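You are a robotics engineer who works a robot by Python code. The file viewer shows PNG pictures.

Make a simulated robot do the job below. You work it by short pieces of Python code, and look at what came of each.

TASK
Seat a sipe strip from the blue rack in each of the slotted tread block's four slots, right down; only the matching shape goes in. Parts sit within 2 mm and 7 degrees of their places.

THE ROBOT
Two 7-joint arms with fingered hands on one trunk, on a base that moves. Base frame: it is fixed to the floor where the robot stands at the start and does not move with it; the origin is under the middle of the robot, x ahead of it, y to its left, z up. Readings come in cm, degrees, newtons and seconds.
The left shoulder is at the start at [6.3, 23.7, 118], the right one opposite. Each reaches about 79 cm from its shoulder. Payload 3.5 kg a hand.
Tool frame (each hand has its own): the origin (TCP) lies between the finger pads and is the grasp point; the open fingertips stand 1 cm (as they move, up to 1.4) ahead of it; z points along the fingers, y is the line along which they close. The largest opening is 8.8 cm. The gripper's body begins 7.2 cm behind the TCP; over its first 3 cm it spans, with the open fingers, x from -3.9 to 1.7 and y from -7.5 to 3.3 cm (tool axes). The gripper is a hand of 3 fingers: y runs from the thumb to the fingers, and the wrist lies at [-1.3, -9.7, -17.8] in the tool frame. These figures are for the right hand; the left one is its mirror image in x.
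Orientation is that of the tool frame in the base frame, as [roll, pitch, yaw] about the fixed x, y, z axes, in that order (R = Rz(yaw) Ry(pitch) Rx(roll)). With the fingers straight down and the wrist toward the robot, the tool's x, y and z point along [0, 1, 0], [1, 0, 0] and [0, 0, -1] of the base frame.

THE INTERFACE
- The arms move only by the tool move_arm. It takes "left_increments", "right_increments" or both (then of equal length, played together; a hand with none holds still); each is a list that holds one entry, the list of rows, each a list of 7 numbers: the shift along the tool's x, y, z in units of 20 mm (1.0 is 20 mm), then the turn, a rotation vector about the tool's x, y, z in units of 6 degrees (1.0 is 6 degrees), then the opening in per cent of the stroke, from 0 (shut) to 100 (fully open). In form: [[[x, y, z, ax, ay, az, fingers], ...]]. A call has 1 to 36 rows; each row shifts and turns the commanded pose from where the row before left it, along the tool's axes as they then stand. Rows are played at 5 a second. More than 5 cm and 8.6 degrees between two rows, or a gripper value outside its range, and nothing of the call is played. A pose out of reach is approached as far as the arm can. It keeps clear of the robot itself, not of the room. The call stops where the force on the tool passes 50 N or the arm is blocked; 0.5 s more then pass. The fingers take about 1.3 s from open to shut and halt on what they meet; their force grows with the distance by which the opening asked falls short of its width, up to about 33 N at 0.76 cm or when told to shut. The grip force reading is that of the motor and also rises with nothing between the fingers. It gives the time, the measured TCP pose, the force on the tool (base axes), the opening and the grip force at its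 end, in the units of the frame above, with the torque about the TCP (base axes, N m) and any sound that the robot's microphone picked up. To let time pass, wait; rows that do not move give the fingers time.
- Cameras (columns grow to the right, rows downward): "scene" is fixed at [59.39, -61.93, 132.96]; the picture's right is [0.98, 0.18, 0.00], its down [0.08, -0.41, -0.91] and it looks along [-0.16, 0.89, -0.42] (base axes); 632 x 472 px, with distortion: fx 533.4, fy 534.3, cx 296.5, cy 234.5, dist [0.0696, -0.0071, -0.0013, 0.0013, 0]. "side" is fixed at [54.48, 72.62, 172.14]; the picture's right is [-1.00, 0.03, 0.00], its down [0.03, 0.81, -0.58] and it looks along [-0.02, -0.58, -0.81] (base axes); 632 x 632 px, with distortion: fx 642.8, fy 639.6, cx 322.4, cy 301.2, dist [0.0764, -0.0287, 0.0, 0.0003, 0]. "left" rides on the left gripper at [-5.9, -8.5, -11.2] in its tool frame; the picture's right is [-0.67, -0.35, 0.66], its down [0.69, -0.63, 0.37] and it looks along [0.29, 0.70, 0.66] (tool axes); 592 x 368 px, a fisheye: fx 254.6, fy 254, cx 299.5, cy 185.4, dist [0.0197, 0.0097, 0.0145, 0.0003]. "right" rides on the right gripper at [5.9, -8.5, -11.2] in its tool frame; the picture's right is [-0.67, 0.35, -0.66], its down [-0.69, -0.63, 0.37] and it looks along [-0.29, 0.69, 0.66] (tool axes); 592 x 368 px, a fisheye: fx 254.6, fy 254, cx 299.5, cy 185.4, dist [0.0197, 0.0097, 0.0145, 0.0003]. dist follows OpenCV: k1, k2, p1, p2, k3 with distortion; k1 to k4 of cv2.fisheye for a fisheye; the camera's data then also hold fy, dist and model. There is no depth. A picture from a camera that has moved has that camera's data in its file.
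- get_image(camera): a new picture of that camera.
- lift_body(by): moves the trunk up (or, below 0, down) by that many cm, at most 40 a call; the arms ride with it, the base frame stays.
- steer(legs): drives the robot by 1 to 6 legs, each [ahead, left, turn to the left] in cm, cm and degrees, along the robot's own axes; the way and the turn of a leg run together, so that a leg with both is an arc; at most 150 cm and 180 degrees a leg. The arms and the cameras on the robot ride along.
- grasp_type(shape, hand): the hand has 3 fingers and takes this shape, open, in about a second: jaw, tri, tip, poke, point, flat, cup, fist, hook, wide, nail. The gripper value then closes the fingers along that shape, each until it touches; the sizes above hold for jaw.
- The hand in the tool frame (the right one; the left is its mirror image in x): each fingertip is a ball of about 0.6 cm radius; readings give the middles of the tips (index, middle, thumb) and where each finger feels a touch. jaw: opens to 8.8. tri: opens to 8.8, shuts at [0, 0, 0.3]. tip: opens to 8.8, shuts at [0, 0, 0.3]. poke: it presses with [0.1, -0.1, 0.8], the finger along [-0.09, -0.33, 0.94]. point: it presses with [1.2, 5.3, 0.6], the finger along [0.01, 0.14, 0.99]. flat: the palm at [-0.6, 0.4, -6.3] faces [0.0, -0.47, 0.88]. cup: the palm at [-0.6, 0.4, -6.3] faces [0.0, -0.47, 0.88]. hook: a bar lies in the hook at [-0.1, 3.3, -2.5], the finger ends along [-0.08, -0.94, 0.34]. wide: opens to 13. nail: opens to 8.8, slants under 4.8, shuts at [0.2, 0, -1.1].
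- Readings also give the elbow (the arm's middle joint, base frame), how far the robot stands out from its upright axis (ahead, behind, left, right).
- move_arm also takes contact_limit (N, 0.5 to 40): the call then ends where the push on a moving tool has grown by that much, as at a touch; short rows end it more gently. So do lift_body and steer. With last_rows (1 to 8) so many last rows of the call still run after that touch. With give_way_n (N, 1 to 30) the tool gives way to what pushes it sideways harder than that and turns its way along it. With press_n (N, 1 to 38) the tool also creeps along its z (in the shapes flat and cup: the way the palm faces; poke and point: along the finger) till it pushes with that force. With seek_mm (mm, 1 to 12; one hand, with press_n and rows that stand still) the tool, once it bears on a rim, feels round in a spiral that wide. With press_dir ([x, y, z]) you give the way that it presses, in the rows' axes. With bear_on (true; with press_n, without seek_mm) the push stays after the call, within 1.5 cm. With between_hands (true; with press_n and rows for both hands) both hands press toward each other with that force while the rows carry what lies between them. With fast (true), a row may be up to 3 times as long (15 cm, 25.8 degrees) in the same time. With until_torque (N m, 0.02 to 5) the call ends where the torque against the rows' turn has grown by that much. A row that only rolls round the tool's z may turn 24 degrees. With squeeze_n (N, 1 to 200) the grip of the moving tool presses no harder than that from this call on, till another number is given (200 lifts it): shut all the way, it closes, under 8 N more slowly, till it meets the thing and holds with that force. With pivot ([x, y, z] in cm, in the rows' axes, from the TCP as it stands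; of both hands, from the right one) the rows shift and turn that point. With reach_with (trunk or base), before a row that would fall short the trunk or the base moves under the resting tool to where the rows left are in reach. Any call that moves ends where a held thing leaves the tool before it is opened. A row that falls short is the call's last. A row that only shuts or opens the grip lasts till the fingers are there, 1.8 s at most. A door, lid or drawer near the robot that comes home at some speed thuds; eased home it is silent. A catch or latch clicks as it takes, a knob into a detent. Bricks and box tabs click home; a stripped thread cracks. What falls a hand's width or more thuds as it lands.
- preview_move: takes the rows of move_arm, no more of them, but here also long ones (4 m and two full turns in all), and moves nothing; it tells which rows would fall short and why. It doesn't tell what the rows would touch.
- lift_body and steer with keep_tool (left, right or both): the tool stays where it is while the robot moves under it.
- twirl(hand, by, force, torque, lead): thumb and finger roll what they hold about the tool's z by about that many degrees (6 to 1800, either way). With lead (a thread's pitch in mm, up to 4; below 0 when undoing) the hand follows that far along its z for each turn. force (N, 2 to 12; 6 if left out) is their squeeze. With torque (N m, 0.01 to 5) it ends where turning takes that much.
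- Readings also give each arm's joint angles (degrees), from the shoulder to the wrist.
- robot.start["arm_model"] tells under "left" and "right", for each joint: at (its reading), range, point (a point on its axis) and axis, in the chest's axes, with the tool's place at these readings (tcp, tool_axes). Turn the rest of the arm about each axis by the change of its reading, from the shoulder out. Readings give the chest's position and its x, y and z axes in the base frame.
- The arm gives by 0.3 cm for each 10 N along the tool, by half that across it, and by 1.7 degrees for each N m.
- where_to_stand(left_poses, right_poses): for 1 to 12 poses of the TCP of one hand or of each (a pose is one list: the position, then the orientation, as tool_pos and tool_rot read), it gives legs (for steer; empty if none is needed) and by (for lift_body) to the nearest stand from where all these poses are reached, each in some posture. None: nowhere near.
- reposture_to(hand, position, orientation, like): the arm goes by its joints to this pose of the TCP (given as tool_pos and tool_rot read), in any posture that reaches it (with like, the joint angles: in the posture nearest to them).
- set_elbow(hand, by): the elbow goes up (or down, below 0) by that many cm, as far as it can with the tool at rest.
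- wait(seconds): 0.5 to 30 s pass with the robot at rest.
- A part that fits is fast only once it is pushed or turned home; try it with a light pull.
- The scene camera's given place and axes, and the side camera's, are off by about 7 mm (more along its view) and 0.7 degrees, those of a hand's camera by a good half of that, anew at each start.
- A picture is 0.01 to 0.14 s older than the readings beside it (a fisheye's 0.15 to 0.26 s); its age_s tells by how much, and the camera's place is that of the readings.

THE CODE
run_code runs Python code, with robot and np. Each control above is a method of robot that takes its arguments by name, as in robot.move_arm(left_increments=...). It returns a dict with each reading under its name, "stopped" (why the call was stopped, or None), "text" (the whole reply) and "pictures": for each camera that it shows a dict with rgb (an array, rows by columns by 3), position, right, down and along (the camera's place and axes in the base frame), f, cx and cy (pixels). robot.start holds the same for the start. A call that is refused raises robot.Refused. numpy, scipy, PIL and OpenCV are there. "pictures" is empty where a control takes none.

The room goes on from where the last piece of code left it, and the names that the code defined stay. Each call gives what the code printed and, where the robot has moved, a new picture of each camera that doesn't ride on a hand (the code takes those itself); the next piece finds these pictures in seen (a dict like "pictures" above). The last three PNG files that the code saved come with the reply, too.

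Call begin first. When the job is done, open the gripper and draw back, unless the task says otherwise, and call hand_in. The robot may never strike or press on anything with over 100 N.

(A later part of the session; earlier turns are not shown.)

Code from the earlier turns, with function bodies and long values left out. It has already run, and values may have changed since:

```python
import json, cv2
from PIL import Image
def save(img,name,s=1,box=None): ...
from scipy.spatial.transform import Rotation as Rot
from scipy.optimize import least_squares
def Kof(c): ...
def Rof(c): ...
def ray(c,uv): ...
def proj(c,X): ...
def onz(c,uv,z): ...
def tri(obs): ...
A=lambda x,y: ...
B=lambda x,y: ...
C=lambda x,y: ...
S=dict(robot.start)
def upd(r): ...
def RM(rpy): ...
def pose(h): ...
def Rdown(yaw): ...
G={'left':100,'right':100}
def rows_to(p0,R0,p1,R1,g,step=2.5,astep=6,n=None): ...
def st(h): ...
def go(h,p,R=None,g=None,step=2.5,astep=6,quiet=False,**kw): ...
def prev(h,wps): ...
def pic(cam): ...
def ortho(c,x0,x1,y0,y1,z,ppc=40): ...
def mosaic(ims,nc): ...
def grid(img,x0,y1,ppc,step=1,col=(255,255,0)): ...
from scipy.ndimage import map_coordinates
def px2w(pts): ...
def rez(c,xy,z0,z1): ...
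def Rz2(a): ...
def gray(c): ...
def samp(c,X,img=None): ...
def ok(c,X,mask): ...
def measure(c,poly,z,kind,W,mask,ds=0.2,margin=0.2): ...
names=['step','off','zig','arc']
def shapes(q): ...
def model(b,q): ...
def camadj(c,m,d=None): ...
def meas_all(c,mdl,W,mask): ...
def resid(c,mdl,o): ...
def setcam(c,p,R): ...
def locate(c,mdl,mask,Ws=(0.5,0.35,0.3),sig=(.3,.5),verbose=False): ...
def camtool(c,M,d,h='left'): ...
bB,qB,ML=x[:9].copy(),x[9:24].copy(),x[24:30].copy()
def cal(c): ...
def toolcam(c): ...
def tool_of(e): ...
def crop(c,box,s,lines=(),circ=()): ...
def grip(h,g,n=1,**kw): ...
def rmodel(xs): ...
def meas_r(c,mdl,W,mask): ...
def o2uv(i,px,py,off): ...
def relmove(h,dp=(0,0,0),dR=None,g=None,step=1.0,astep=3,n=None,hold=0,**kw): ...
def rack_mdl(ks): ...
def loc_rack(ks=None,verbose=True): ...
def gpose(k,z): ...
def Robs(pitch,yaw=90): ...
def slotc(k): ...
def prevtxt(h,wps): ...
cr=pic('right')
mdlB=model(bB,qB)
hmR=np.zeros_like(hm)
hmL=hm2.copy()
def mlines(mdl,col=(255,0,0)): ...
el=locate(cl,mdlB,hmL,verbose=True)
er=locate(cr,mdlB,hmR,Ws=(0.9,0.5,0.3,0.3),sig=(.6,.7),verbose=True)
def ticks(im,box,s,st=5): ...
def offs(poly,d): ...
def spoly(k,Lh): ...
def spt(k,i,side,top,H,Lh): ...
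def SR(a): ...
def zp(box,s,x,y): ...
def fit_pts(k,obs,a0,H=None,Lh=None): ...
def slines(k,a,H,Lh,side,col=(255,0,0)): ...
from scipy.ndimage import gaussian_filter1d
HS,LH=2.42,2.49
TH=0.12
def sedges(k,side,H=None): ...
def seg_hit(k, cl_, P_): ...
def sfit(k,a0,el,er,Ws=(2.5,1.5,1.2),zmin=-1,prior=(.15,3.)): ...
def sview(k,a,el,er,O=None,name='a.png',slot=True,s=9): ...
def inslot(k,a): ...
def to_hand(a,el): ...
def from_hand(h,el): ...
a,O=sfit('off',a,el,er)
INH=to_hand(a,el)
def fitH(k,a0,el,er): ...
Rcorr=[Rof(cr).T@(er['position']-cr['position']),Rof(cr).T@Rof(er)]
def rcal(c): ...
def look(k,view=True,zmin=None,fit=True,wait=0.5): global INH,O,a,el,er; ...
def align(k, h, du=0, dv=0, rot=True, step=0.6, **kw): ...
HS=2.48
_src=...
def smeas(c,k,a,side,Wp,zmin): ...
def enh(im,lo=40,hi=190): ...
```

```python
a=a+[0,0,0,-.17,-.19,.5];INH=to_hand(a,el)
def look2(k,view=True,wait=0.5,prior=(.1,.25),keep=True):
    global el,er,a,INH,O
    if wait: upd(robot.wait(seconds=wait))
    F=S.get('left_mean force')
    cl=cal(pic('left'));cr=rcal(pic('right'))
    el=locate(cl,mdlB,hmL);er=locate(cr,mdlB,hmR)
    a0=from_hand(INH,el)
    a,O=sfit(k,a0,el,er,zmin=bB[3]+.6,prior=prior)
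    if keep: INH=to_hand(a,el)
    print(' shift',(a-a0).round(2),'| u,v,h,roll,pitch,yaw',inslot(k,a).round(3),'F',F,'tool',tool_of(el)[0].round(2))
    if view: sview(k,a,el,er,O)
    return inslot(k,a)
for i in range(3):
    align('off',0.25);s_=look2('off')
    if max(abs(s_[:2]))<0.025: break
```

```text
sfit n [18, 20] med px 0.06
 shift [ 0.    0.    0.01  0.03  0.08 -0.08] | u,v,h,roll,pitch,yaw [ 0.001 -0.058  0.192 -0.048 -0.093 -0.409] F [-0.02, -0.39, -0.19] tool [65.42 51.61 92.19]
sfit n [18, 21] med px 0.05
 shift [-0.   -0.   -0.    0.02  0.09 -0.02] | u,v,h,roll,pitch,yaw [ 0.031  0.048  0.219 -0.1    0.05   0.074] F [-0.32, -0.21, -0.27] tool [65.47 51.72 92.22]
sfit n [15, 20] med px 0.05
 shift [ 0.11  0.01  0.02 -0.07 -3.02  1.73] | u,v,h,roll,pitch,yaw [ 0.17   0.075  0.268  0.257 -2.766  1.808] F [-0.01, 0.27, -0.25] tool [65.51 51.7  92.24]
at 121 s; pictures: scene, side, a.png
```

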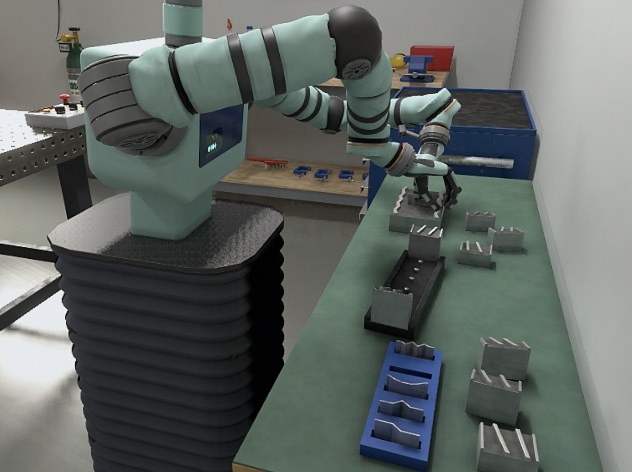

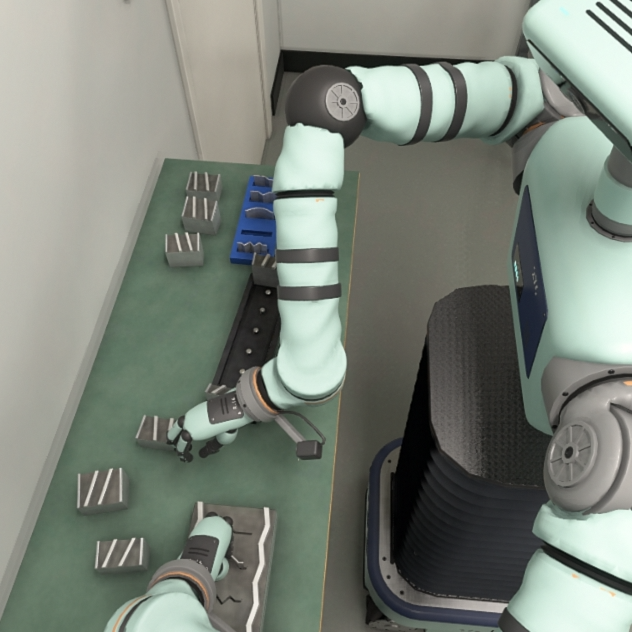

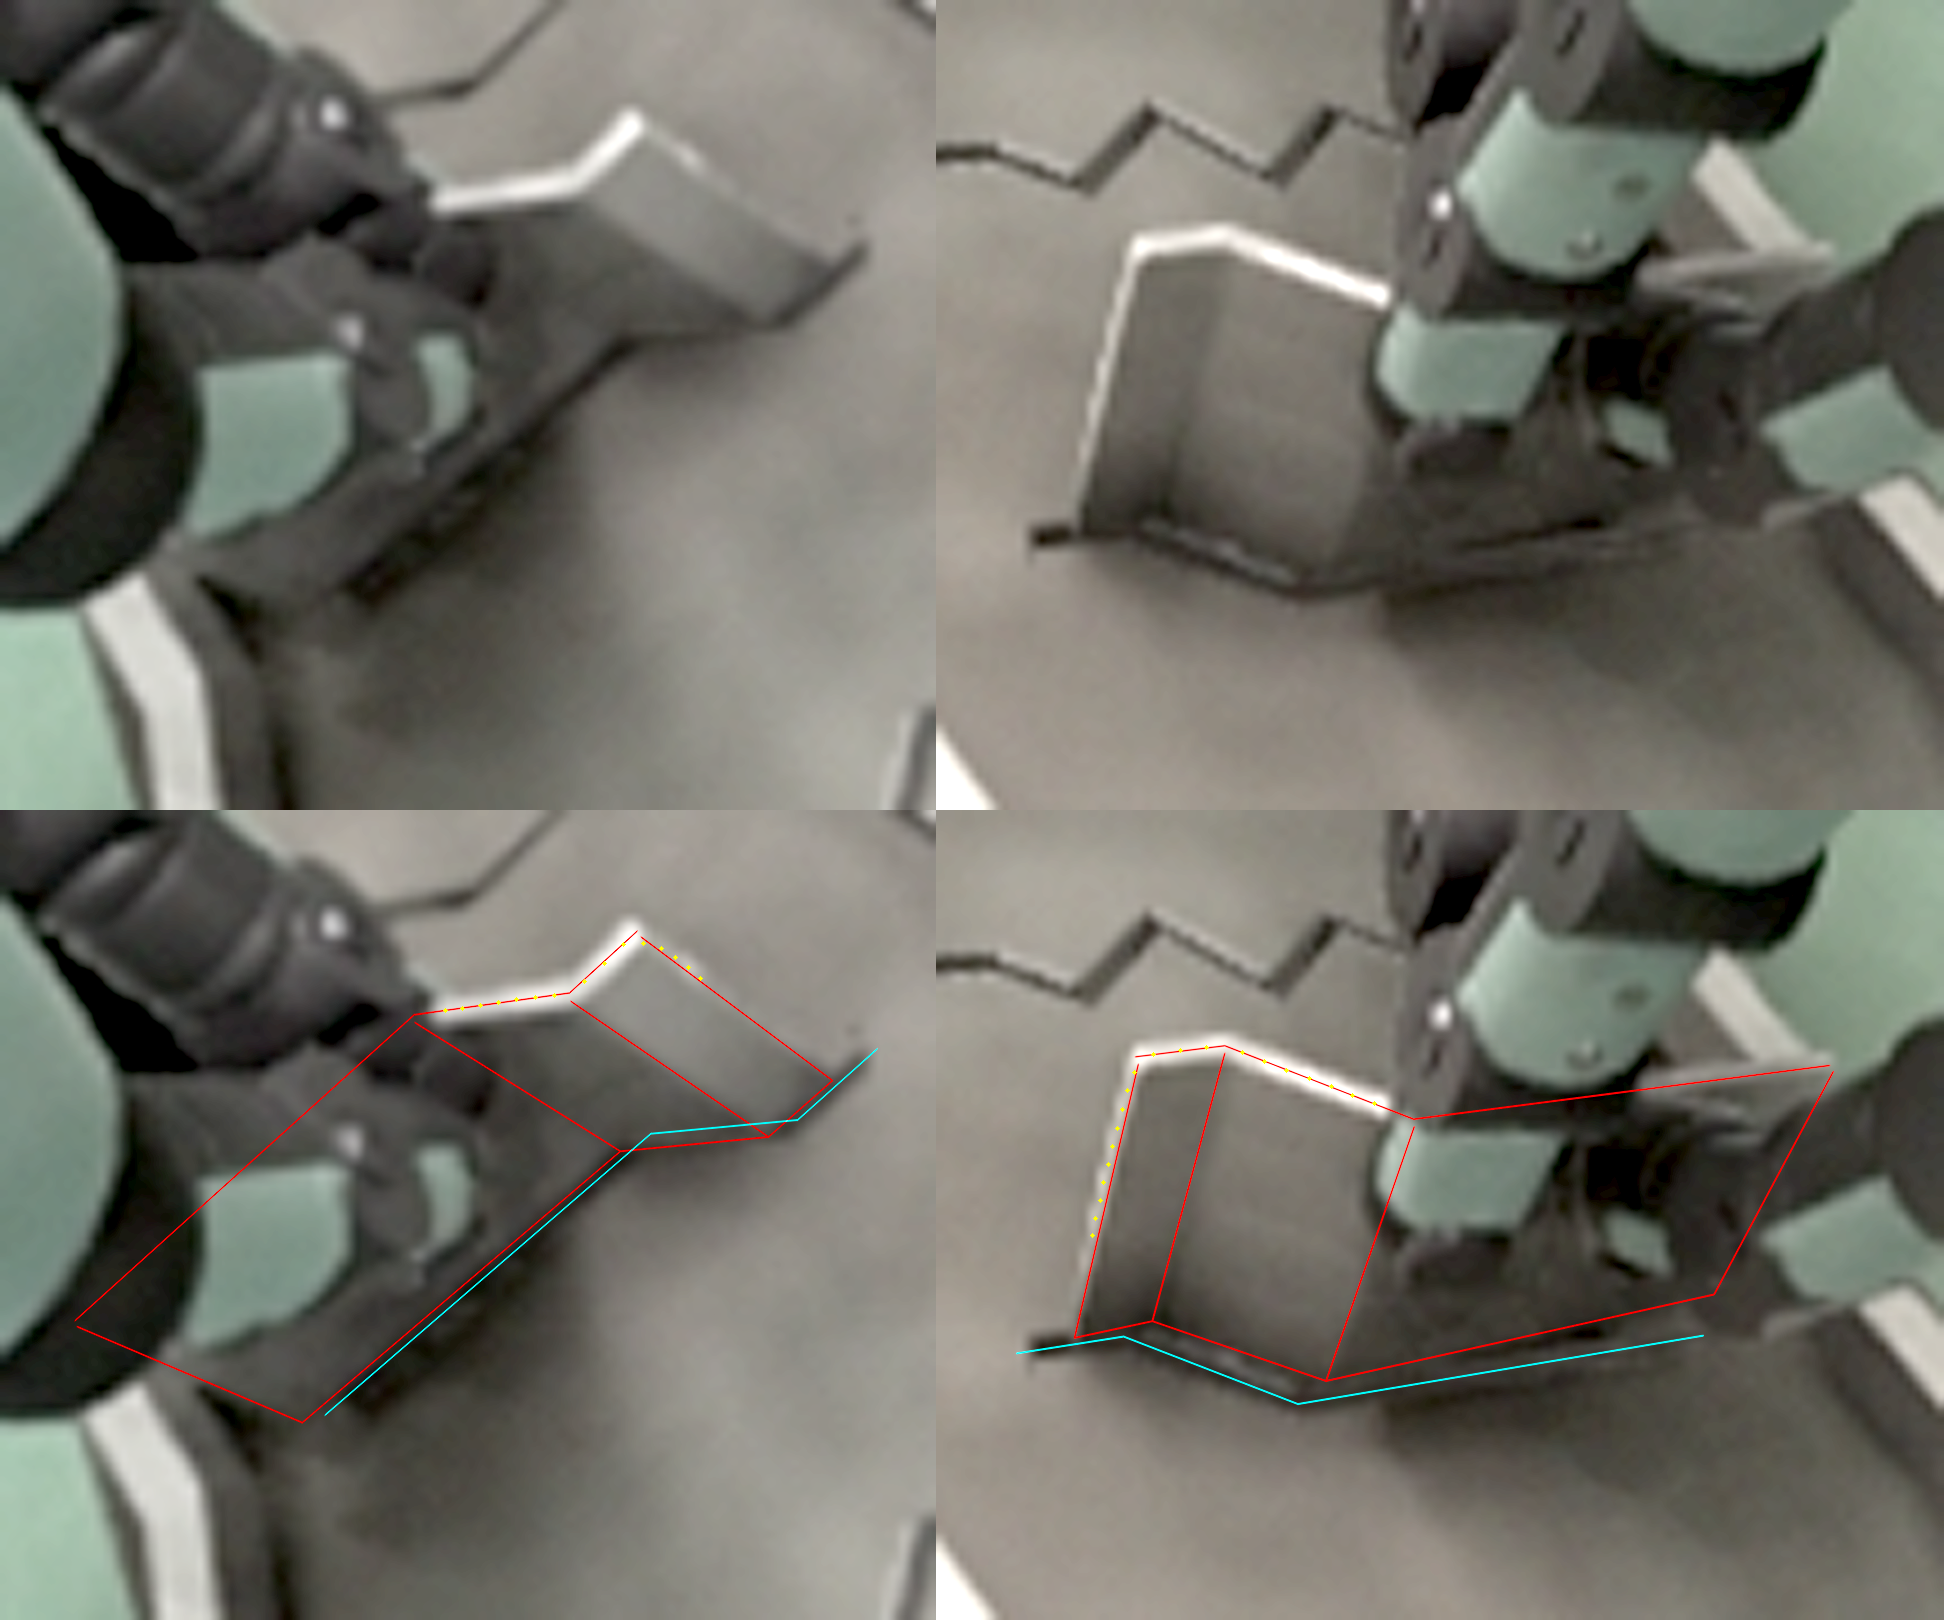

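```python
print(S['left_fingertips'],S.get('left_touch'),S['left_grasp_force'])
align('off',1.1);look('off',view=False)
for i in range(5):
    look('off',view=(i==4),wait=1.0);print(S['left_fingertips'],S['left_grasp_force'])
```

```text
[[-0.54, 0.12, 0.35], [1.03, 0.35, 0.14], [0.0, -0.51, 0.24]] [[-0.46, 0.12, 0.3], [0.98, 0.05, 0.15], [-0.06, -0.11, 0.24]] 12.3
sfit n [41, 42] med px 0.08
shift in hand [-0.01 -0.05 -0.01 -0.97  0.95  0.2 ]
in slot frame u,v,h,roll,pitch,yaw [-0.083 -0.109  1.084 -1.198  1.099  0.199] F [-0.1, -0.03, -0.02] tool [65.35 51.62 93.08]
sfit n [41, 44] med px 0.06
shift in hand [-0.   -0.   -0.    0.06 -0.03 -0.02]
in slot frame u,v,h,roll,pitch,yaw [-0.069 -0.125  1.081 -1.196  1.069  0.192] F [0.02, 0.01, -0.08] tool [65.36 51.6  93.08]
[[-0.32, 0.05, 0.28], [1.03, 0.35, 0.14], [0.0, -0.51, 0.24]] 12.1
sfit n [42, 46] med px 0.07
shift in hand [-0.   -0.    0.    0.01 -0.01  0.24]
in slot frame u,v,h,roll,pitch,yaw [-0.073 -0.127  1.082 -1.17   1.06   0.428] F [0.15, 0.28, -0.01] tool [65.36 51.6  93.08]
[[-0.32, 0.05, 0.28], [1.03, 0.35, 0.14], [0.0, -0.51, 0.24]] 12.0
sfit n [49, 49] med px 0.09
shift in hand [-0.09  0.01 -0.01  0.46  2.12 -2.23]
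in slot frame u,v,h,roll,pitch,yaw [-0.16  -0.129  1.078 -0.72   3.186 -1.804] F [0.17, 0.03, -0.14] tool [65.36 51.6  93.08]
[[-0.56, 0.12, 0.27], [0.89, 0.49, 0.27], [-0.01, -0.4, 0.18]] 11.9
sfit n [47, 47] med px 0.07
shift in hand [ 0.   -0.    0.    0.09 -0.09  0.03]
in slot frame u,v,h,roll,pitch,yaw [-0.158 -0.129  1.079 -0.63   3.102 -1.776] F [0.13, -0.03, -0.3] tool [65.36 51.6  93.08]
[[-0.56, 0.12, 0.27], [0.89, 0.49, 0.27], [-0.01, -0.4, 0.18]] 11.8
sfit n [44, 50] med px 0.08
shift in hand [ 0.01  0.01 -0.   -0.13 -0.49  0.08]
in slot frame u,v,h,roll,pitch,yaw [-0.153 -0.113  1.079 -0.745  2.622 -1.69 ] F [-0.04, -0.09, -0.15] tool [65.36 51.6  93.08]
[[-0.56, 0.12, 0.27], [0.9, 0.39, 0.22], [-0.02, -0.48, 0.19]] 11.8
at 127 s; pictures: scene, side, a.png
```

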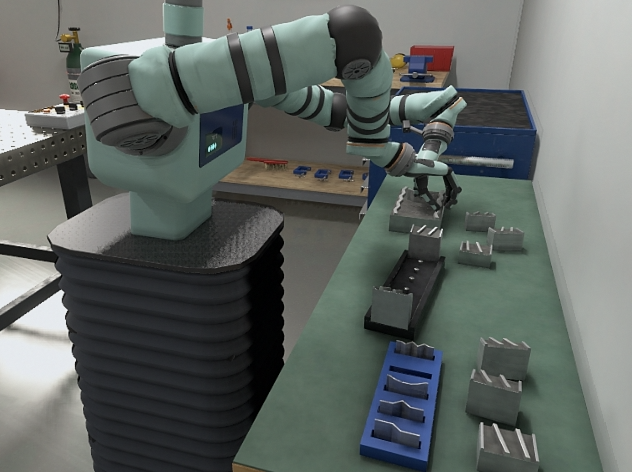

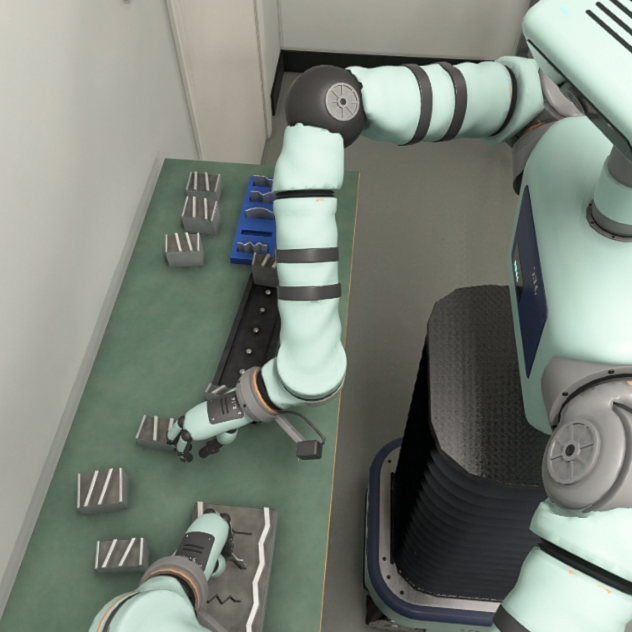

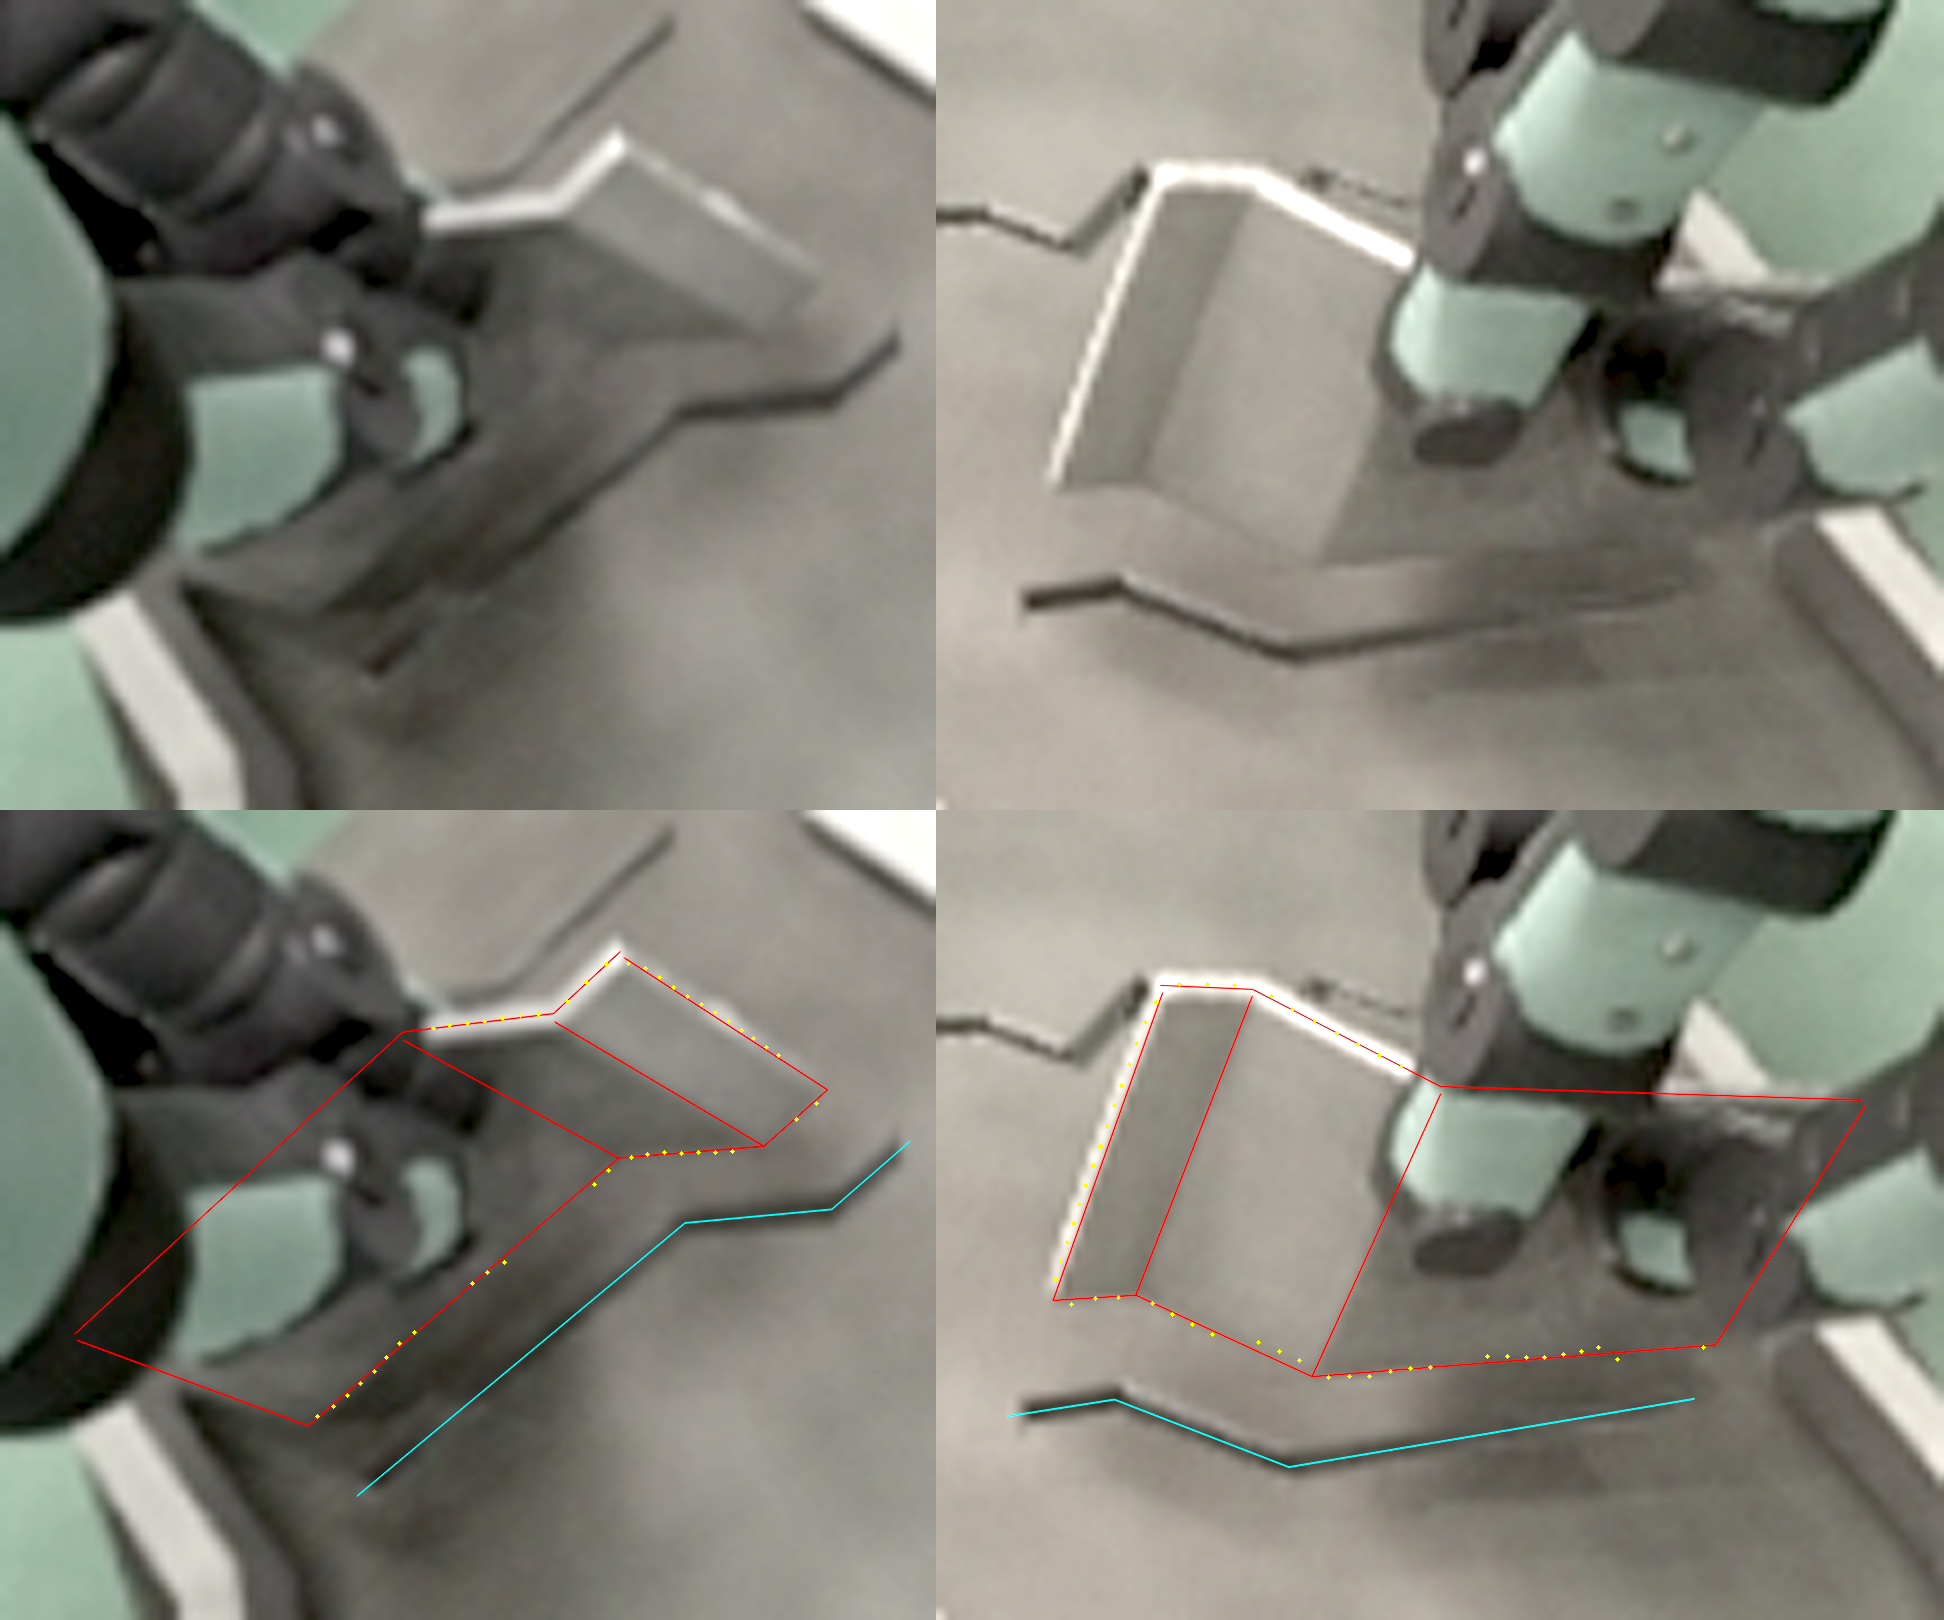

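```python
def down(d,lim=3,step=0.1,**kw):
    p,R=tool_of(el);n=int(np.ceil(abs(d)/step));v=R.T@np.array([0,0,-d/n])/2
    r=upd(robot.move_arm(left_increments=[[[*map(float,v),0,0,0,G['left']]]*n],**({'contact_limit':lim} if lim else {}),**kw))
    print('down:',r['stopped'],r['left_tool_pos'],r['left_wrist_force'],r.get('sound',''))
    return r
def good(s_,tol=.035): return abs(s_[0])<tol+.01 and abs(s_[1])<tol and abs(s_[5])<.6 and abs(s_[4])<1.2 and abs(s_[3])<1.2
align('off',0.9);look('off',view=False)
for i in range(6):
    align('off',0.18);s_=look2('off',view=False,prior=(.1,.5))
    if good(s_): break
if good(s_):
    down(0.6);s_=look2('off',prior=(.1,.5))
else: sview('off',a,el,er,O)
```

```text
sfit n [50, 46] med px 0.07
shift in hand [-0.   -0.02 -0.01 -0.18  0.15 -0.01]
in slot frame u,v,h,roll,pitch,yaw [ 0.019 -0.035  0.969 -0.08   0.165  0.153] F [-0.06, 0.12, -0.06] tool [65.45 51.65 92.97]
sfit n [16, 21] med px 0.05
 shift [-0.01  0.01  0.01  0.21  0.18 -0.32] | u,v,h,roll,pitch,yaw [ 0.033  0.085  0.174  0.165 -0.065 -0.195] F [-0.2, 0.16, -0.34] tool [65.48 51.76 92.17]
sfit n [17, 20] med px 0.05
 shift [-0.   -0.01 -0.    0.29  0.    0.02] | u,v,h,roll,pitch,yaw [-0.014  0.034  0.196  0.468 -0.07  -0.163] F [-0.19, -0.36, -0.34] tool [65.43 51.72 92.2 ]
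down: None [65.34, 51.68, 91.56] [0.8, 0.7, -0.3] 
sfit n [10, 13] med px 0.06
 shift [ 0.01  0.03 -0.04 -0.13 -0.38 -0.19] | u,v,h,roll,pitch,yaw [-0.08  -0.069 -0.5    0.302 -0.421 -0.38 ] F [1.32, 0.91, -0.12] tool [65.34 51.6  91.54]
at 133 s; pictures: scene, side, a.png
```

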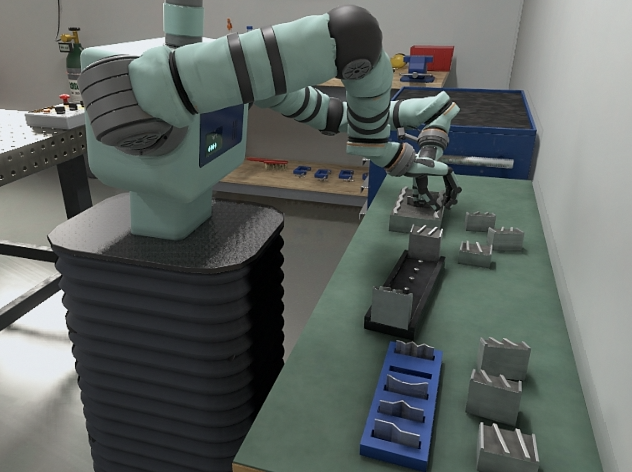

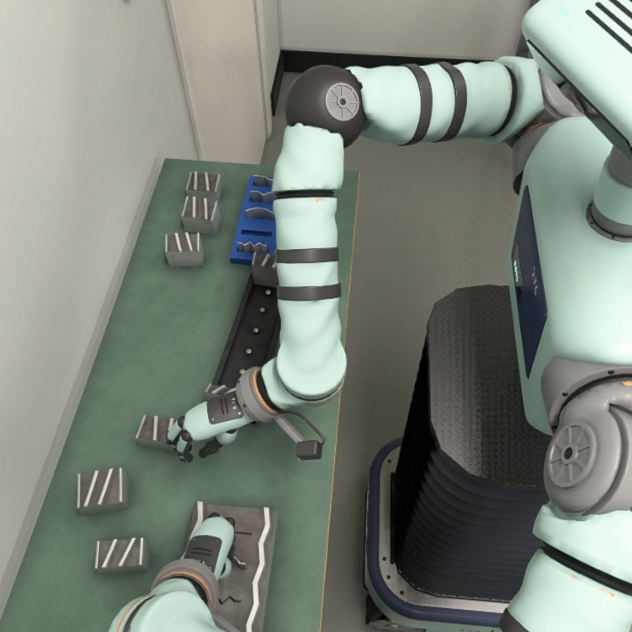

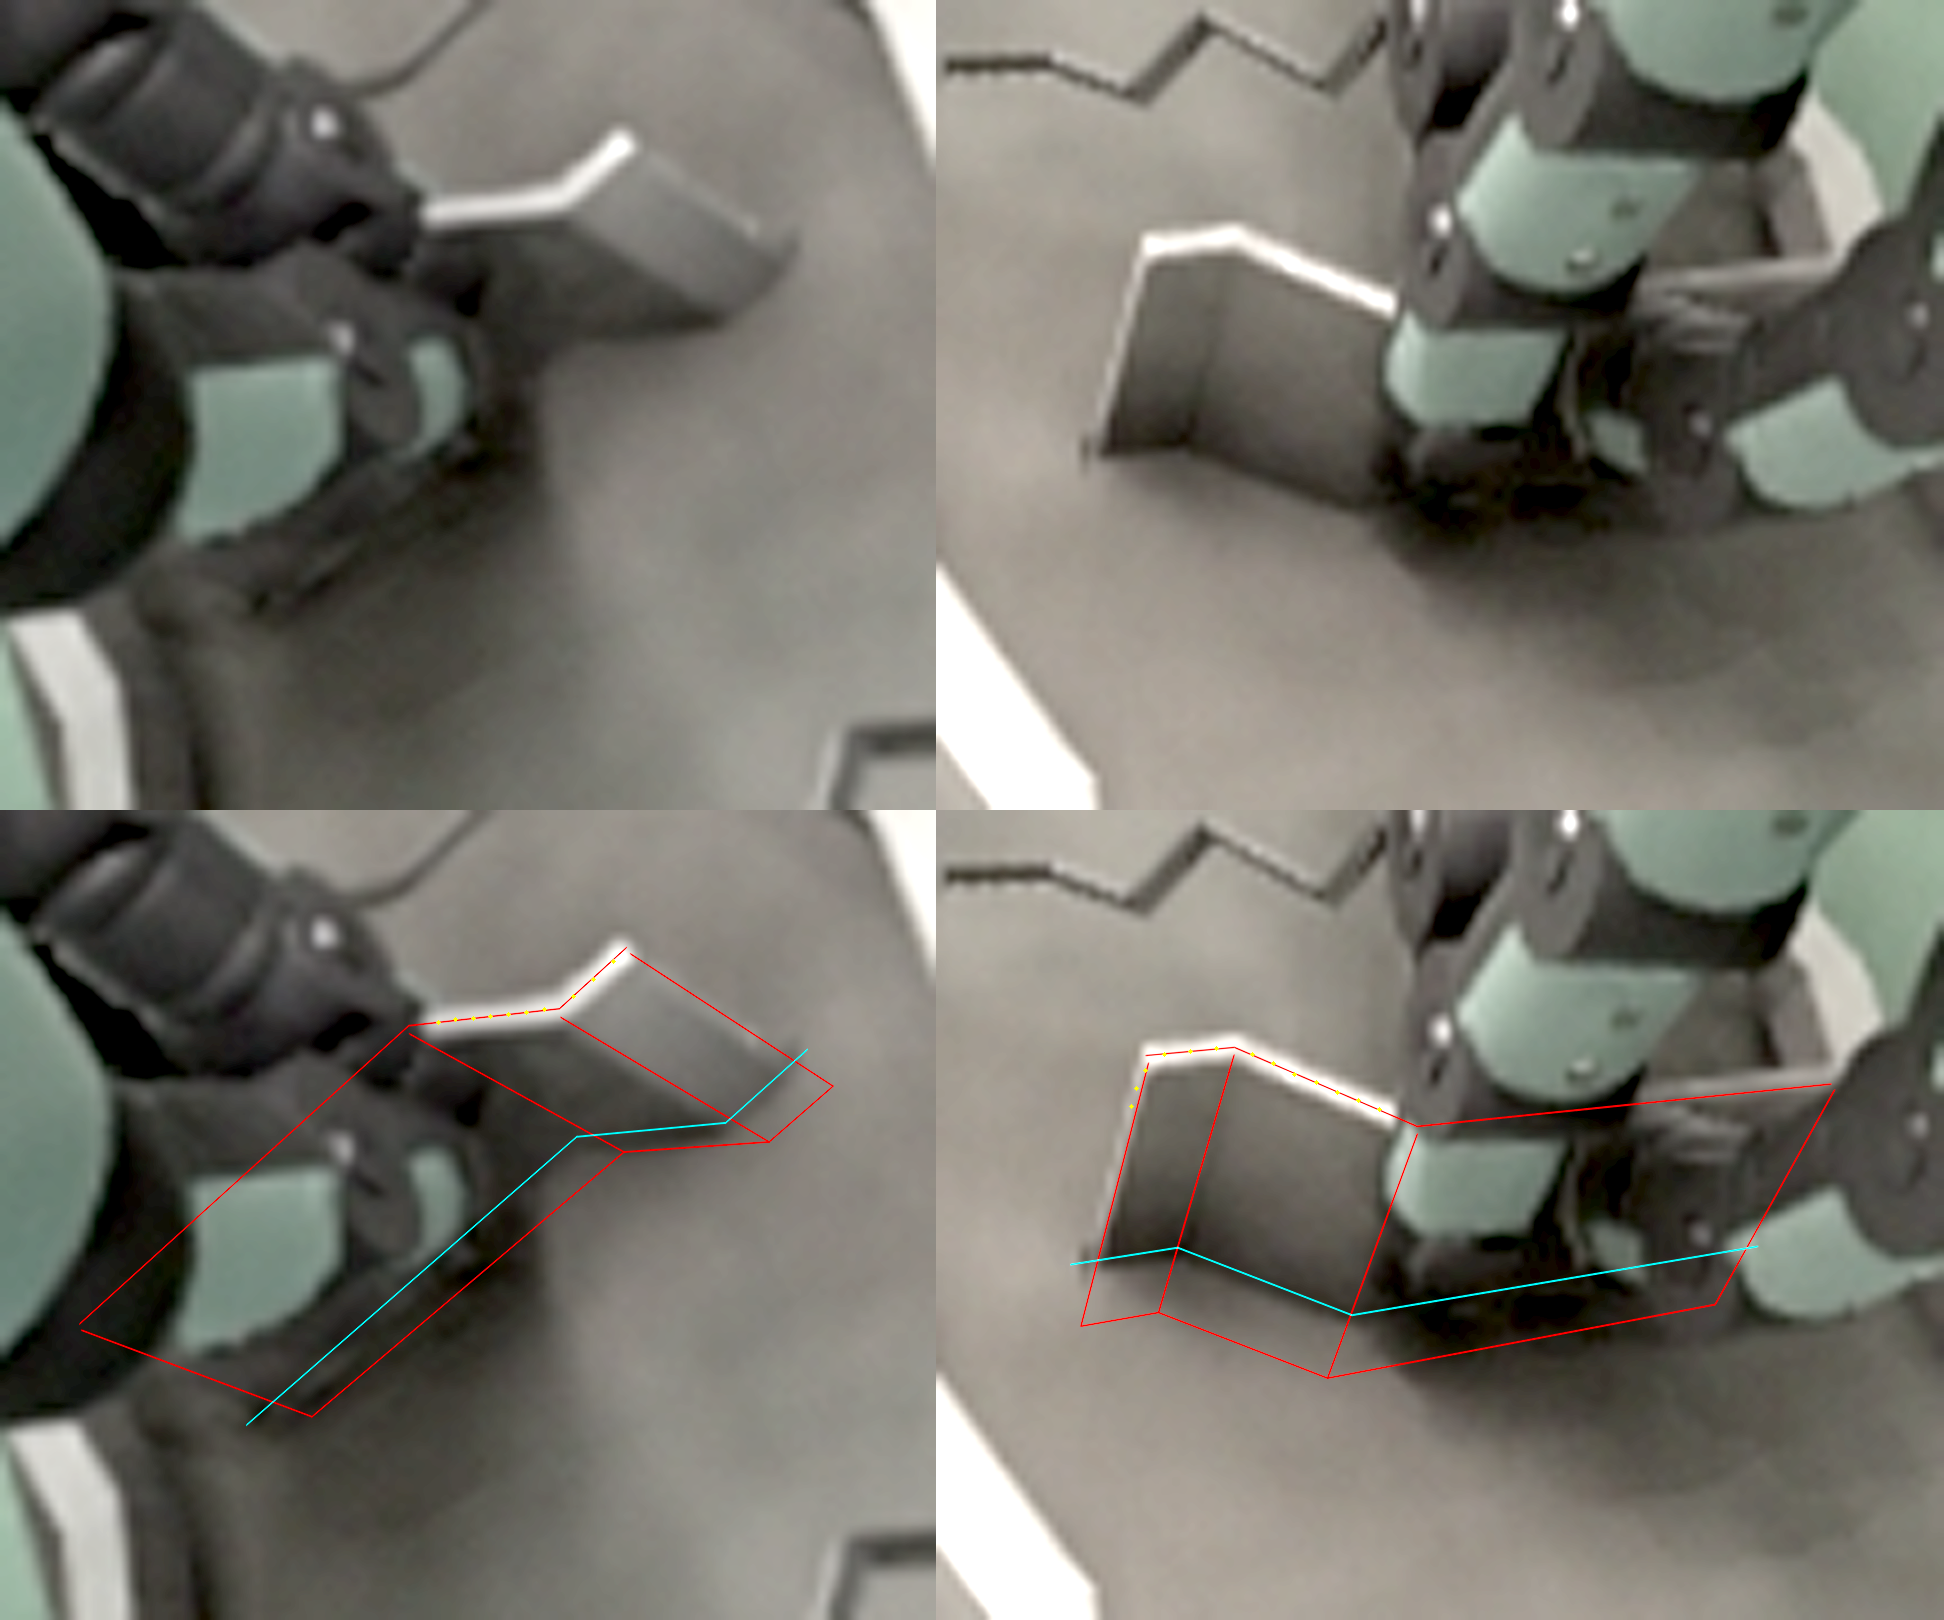

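```python
relmove('left',(0.05,0.04,0))
down(0.45,lim=4);s_=look2('off',view=False,prior=(.1,.5))
down(0.3,lim=4);s_=look2('off',prior=(.1,.5));print(S['left_fingertips'],S.get('left_touch'))
```

```text
down: None [65.47, 51.71, 91.12] [0.3, -0.7, -1.4] 
sfit n [11, 13] med px 0.06
 shift [-0.06 -0.    0.    0.03 -0.09 -0.18] | u,v,h,roll,pitch,yaw [-0.067 -0.011 -0.939  0.328 -0.504 -0.559] F [0.25, -0.2, 0.15] tool [65.42 51.66 91.09]
down: stopped in row 3 (left hand): the force on the tool changed by as much as was asked; the commanded pose now lies on the row's line, as far along as the tool got [65.45, 51.67, 91.06] [0.8, -0.6, -0.3] 
sfit n [11, 14] med px 0.05
 shift [-0.01 -0.01  0.02  0.18  0.35 -0.03] | u,v,h,roll,pitch,yaw [-0.063  0.036 -0.967  0.486 -0.141 -0.593] F [0.23, -0.82, 0.51] tool [65.44 51.71 91.04]
[[-0.62, 0.09, 0.3], [0.93, 0.38, 0.22], [-0.11, -0.48, 0.19]] [[-0.56, 0.15, 0.27], [0.82, 0.11, 0.15], [-0.12, -0.11, 0.2]]
at 137 s; pictures: scene, side, a.png
```

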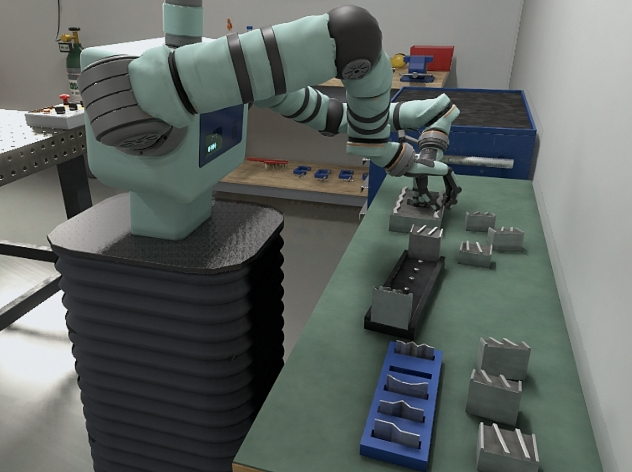

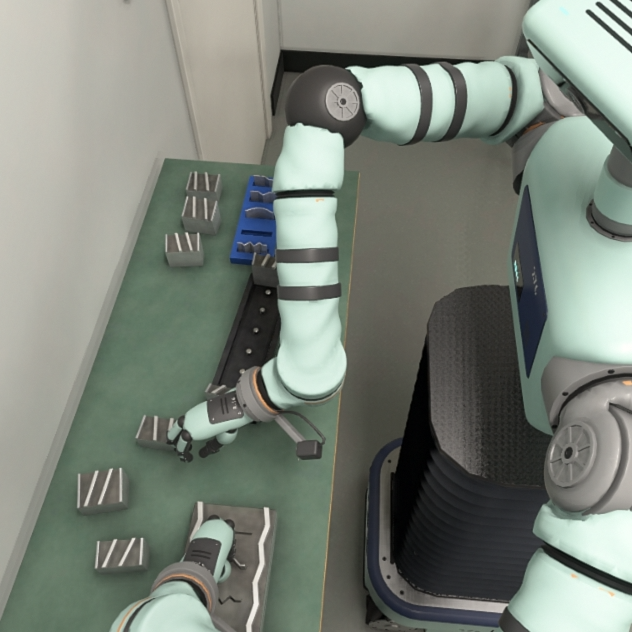

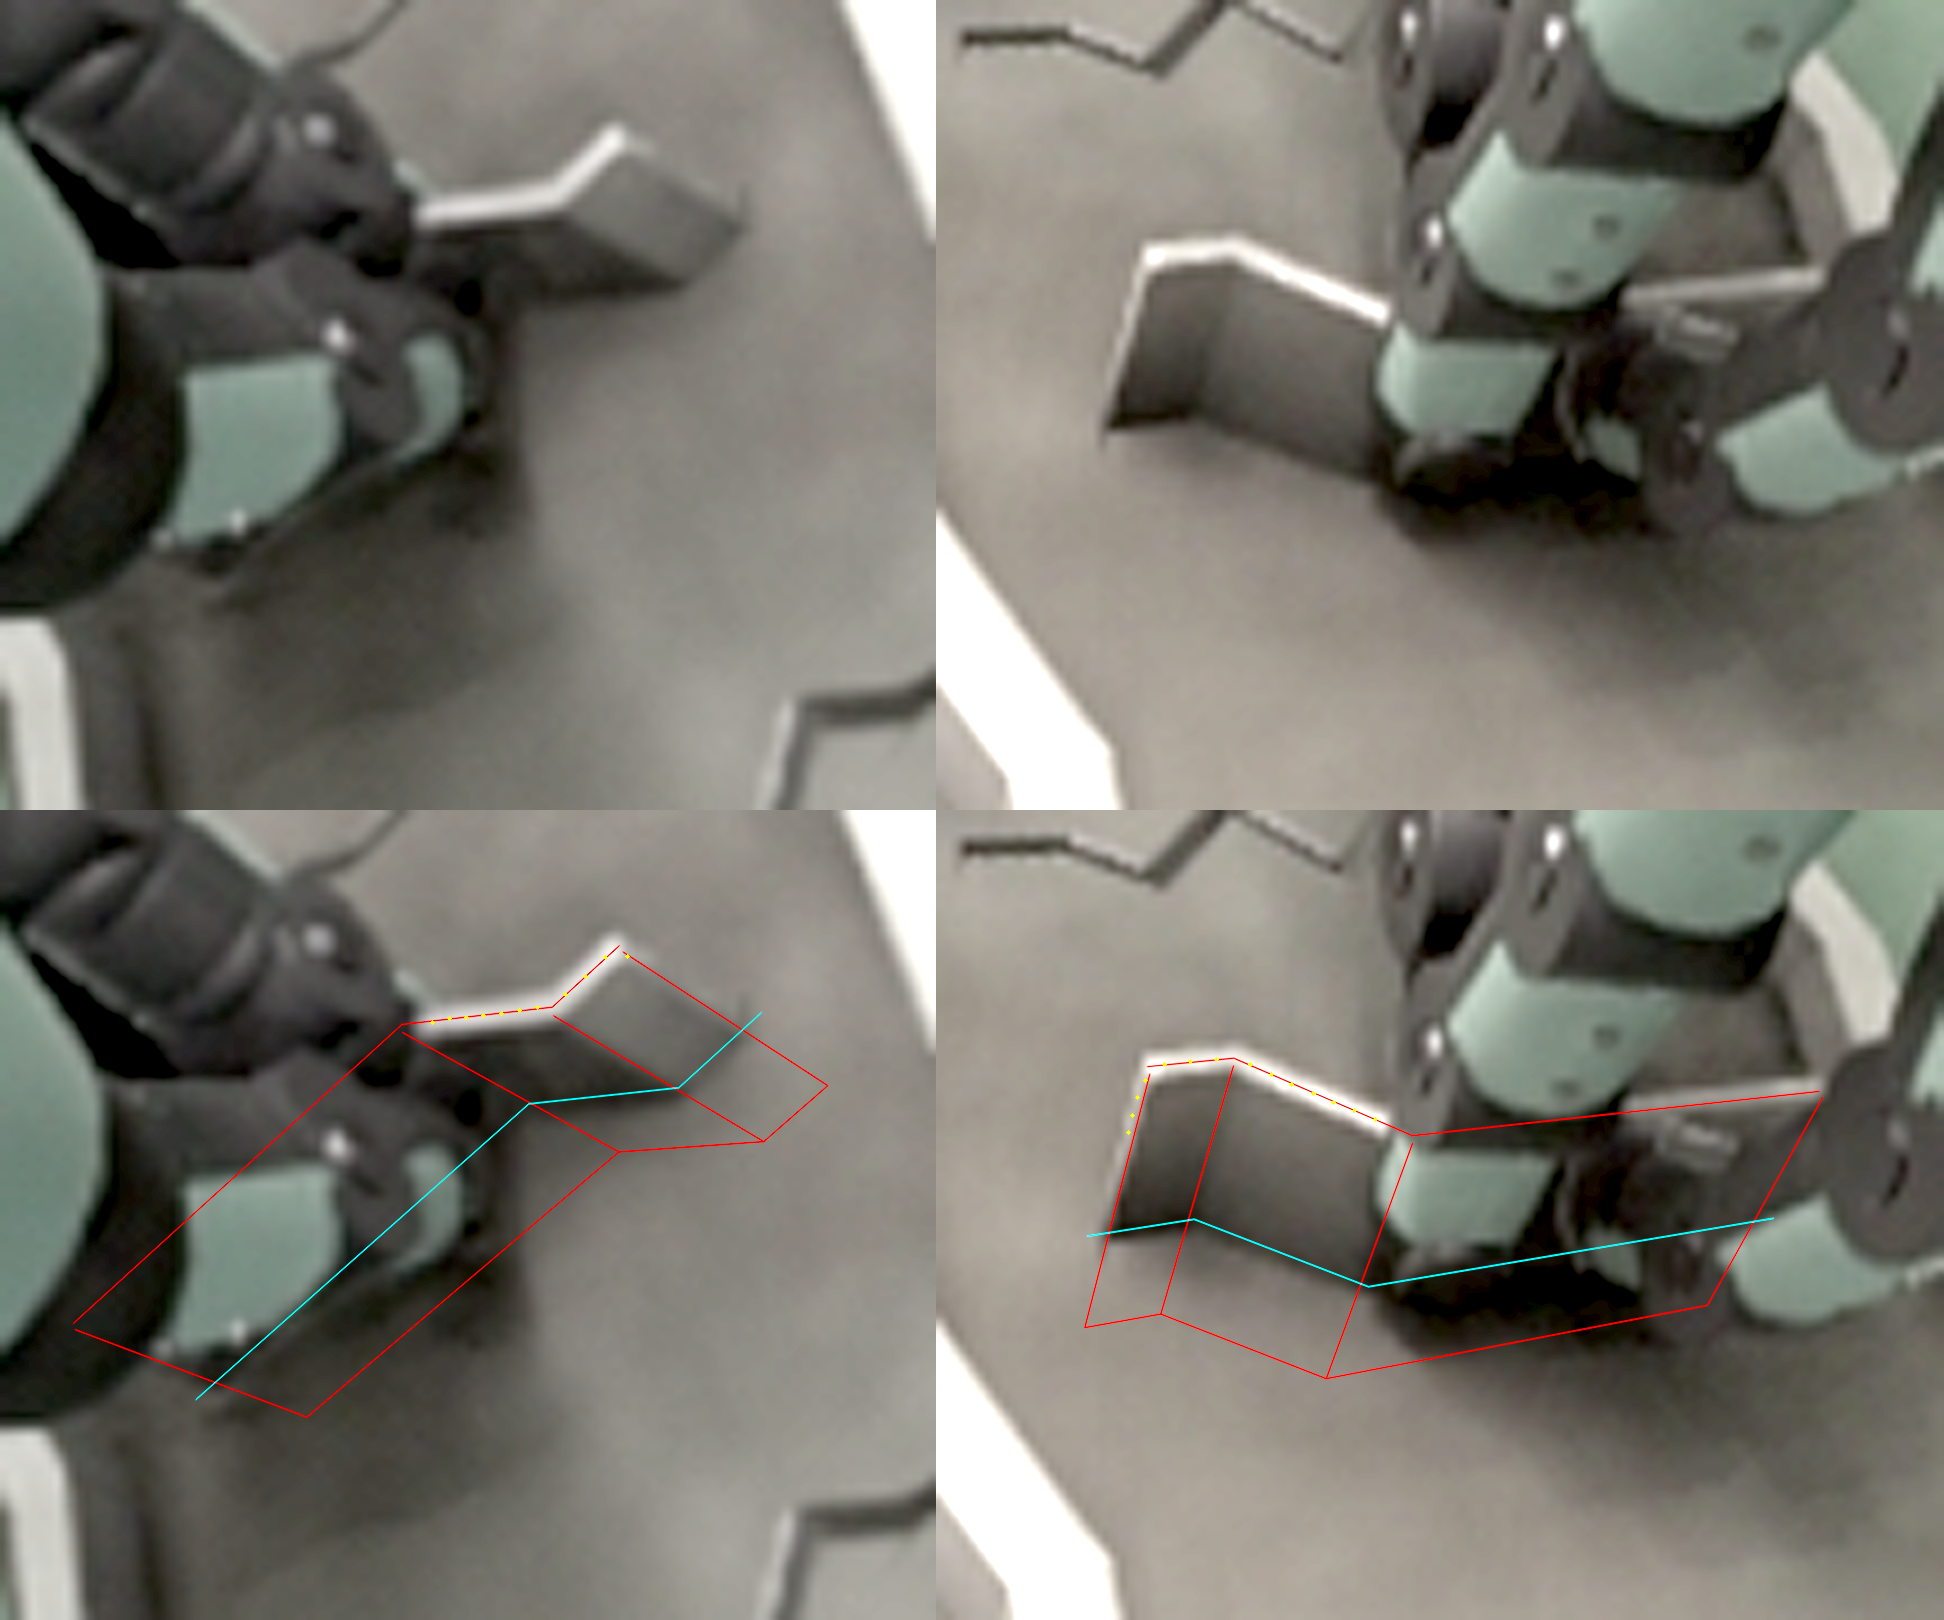

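```python
r=upd(robot.move_arm(left_increments=[[[0,0,0,0,0,0,0]]*10],press_n=10));print(r['text'][:700])
s_=look2('off',prior=(.1,.5),wait=0);print(S['left_fingertips'],S.get('left_touch'))
```

```text
clock: 139.7
left_tool_pos: [65.39, 51.91, 90.79]
left_tool_rot: [173.9, -0.1, -8.3]
left_wrist_force: [1.5, 1.5, 9.6]
left_mean force: [1.41, 1.61, 8.87]
left_ft_torque: [0.01, 0.0, -0.04]
left_grip_width: 0.01
left_grasp_force: 11.4
left_shape: jaw
left_fingertips: [[-0.49, 0.03, 0.27], [0.86, 0.43, 0.17], [0.0, -0.39, 0.22]]
left_touch: [[-0.45, 0.08, 0.14], [0.75, 0.1, 0.28], [-0.02, -0.13, 0.2]]
left_joint angles: [29.6, 59.4, -17.0, 98.3, 133.8, -99.4, -35.6]
left_elbow: [42.13, 74.82, 104.04]
right_tool_pos: [69.26, 40.08, 94.93]
right_tool_rot: [159.9, -0.1, 100.2]
right_wrist_force: [-0.5, -0.3, -0.4]
right_mean force: [0.13, 0.03, 0.12]
right_ft_torque: [0.05, 0.01, -0.01]
right_gr
sfit n [11, 12] med px 0.06
 shift [ 0.04  0.01  0.16  0.12  0.37 -0.07] | u,v,h,roll,pitch,yaw [-0.057  0.015 -0.976  0.738  0.074 -0.666] F [1.41, 1.61, 8.87] tool [65.4  51.68 90.87]
[[-0.49, 0.03, 0.27], [0.86, 0.43, 0.17], [0.0, -0.39, 0.22]] [[-0.45, 0.08, 0.14], [0.75, 0.1, 0.28], [-0.02, -0.13, 0.2]]
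at 140 s; pictures: scene, side, a.png
```

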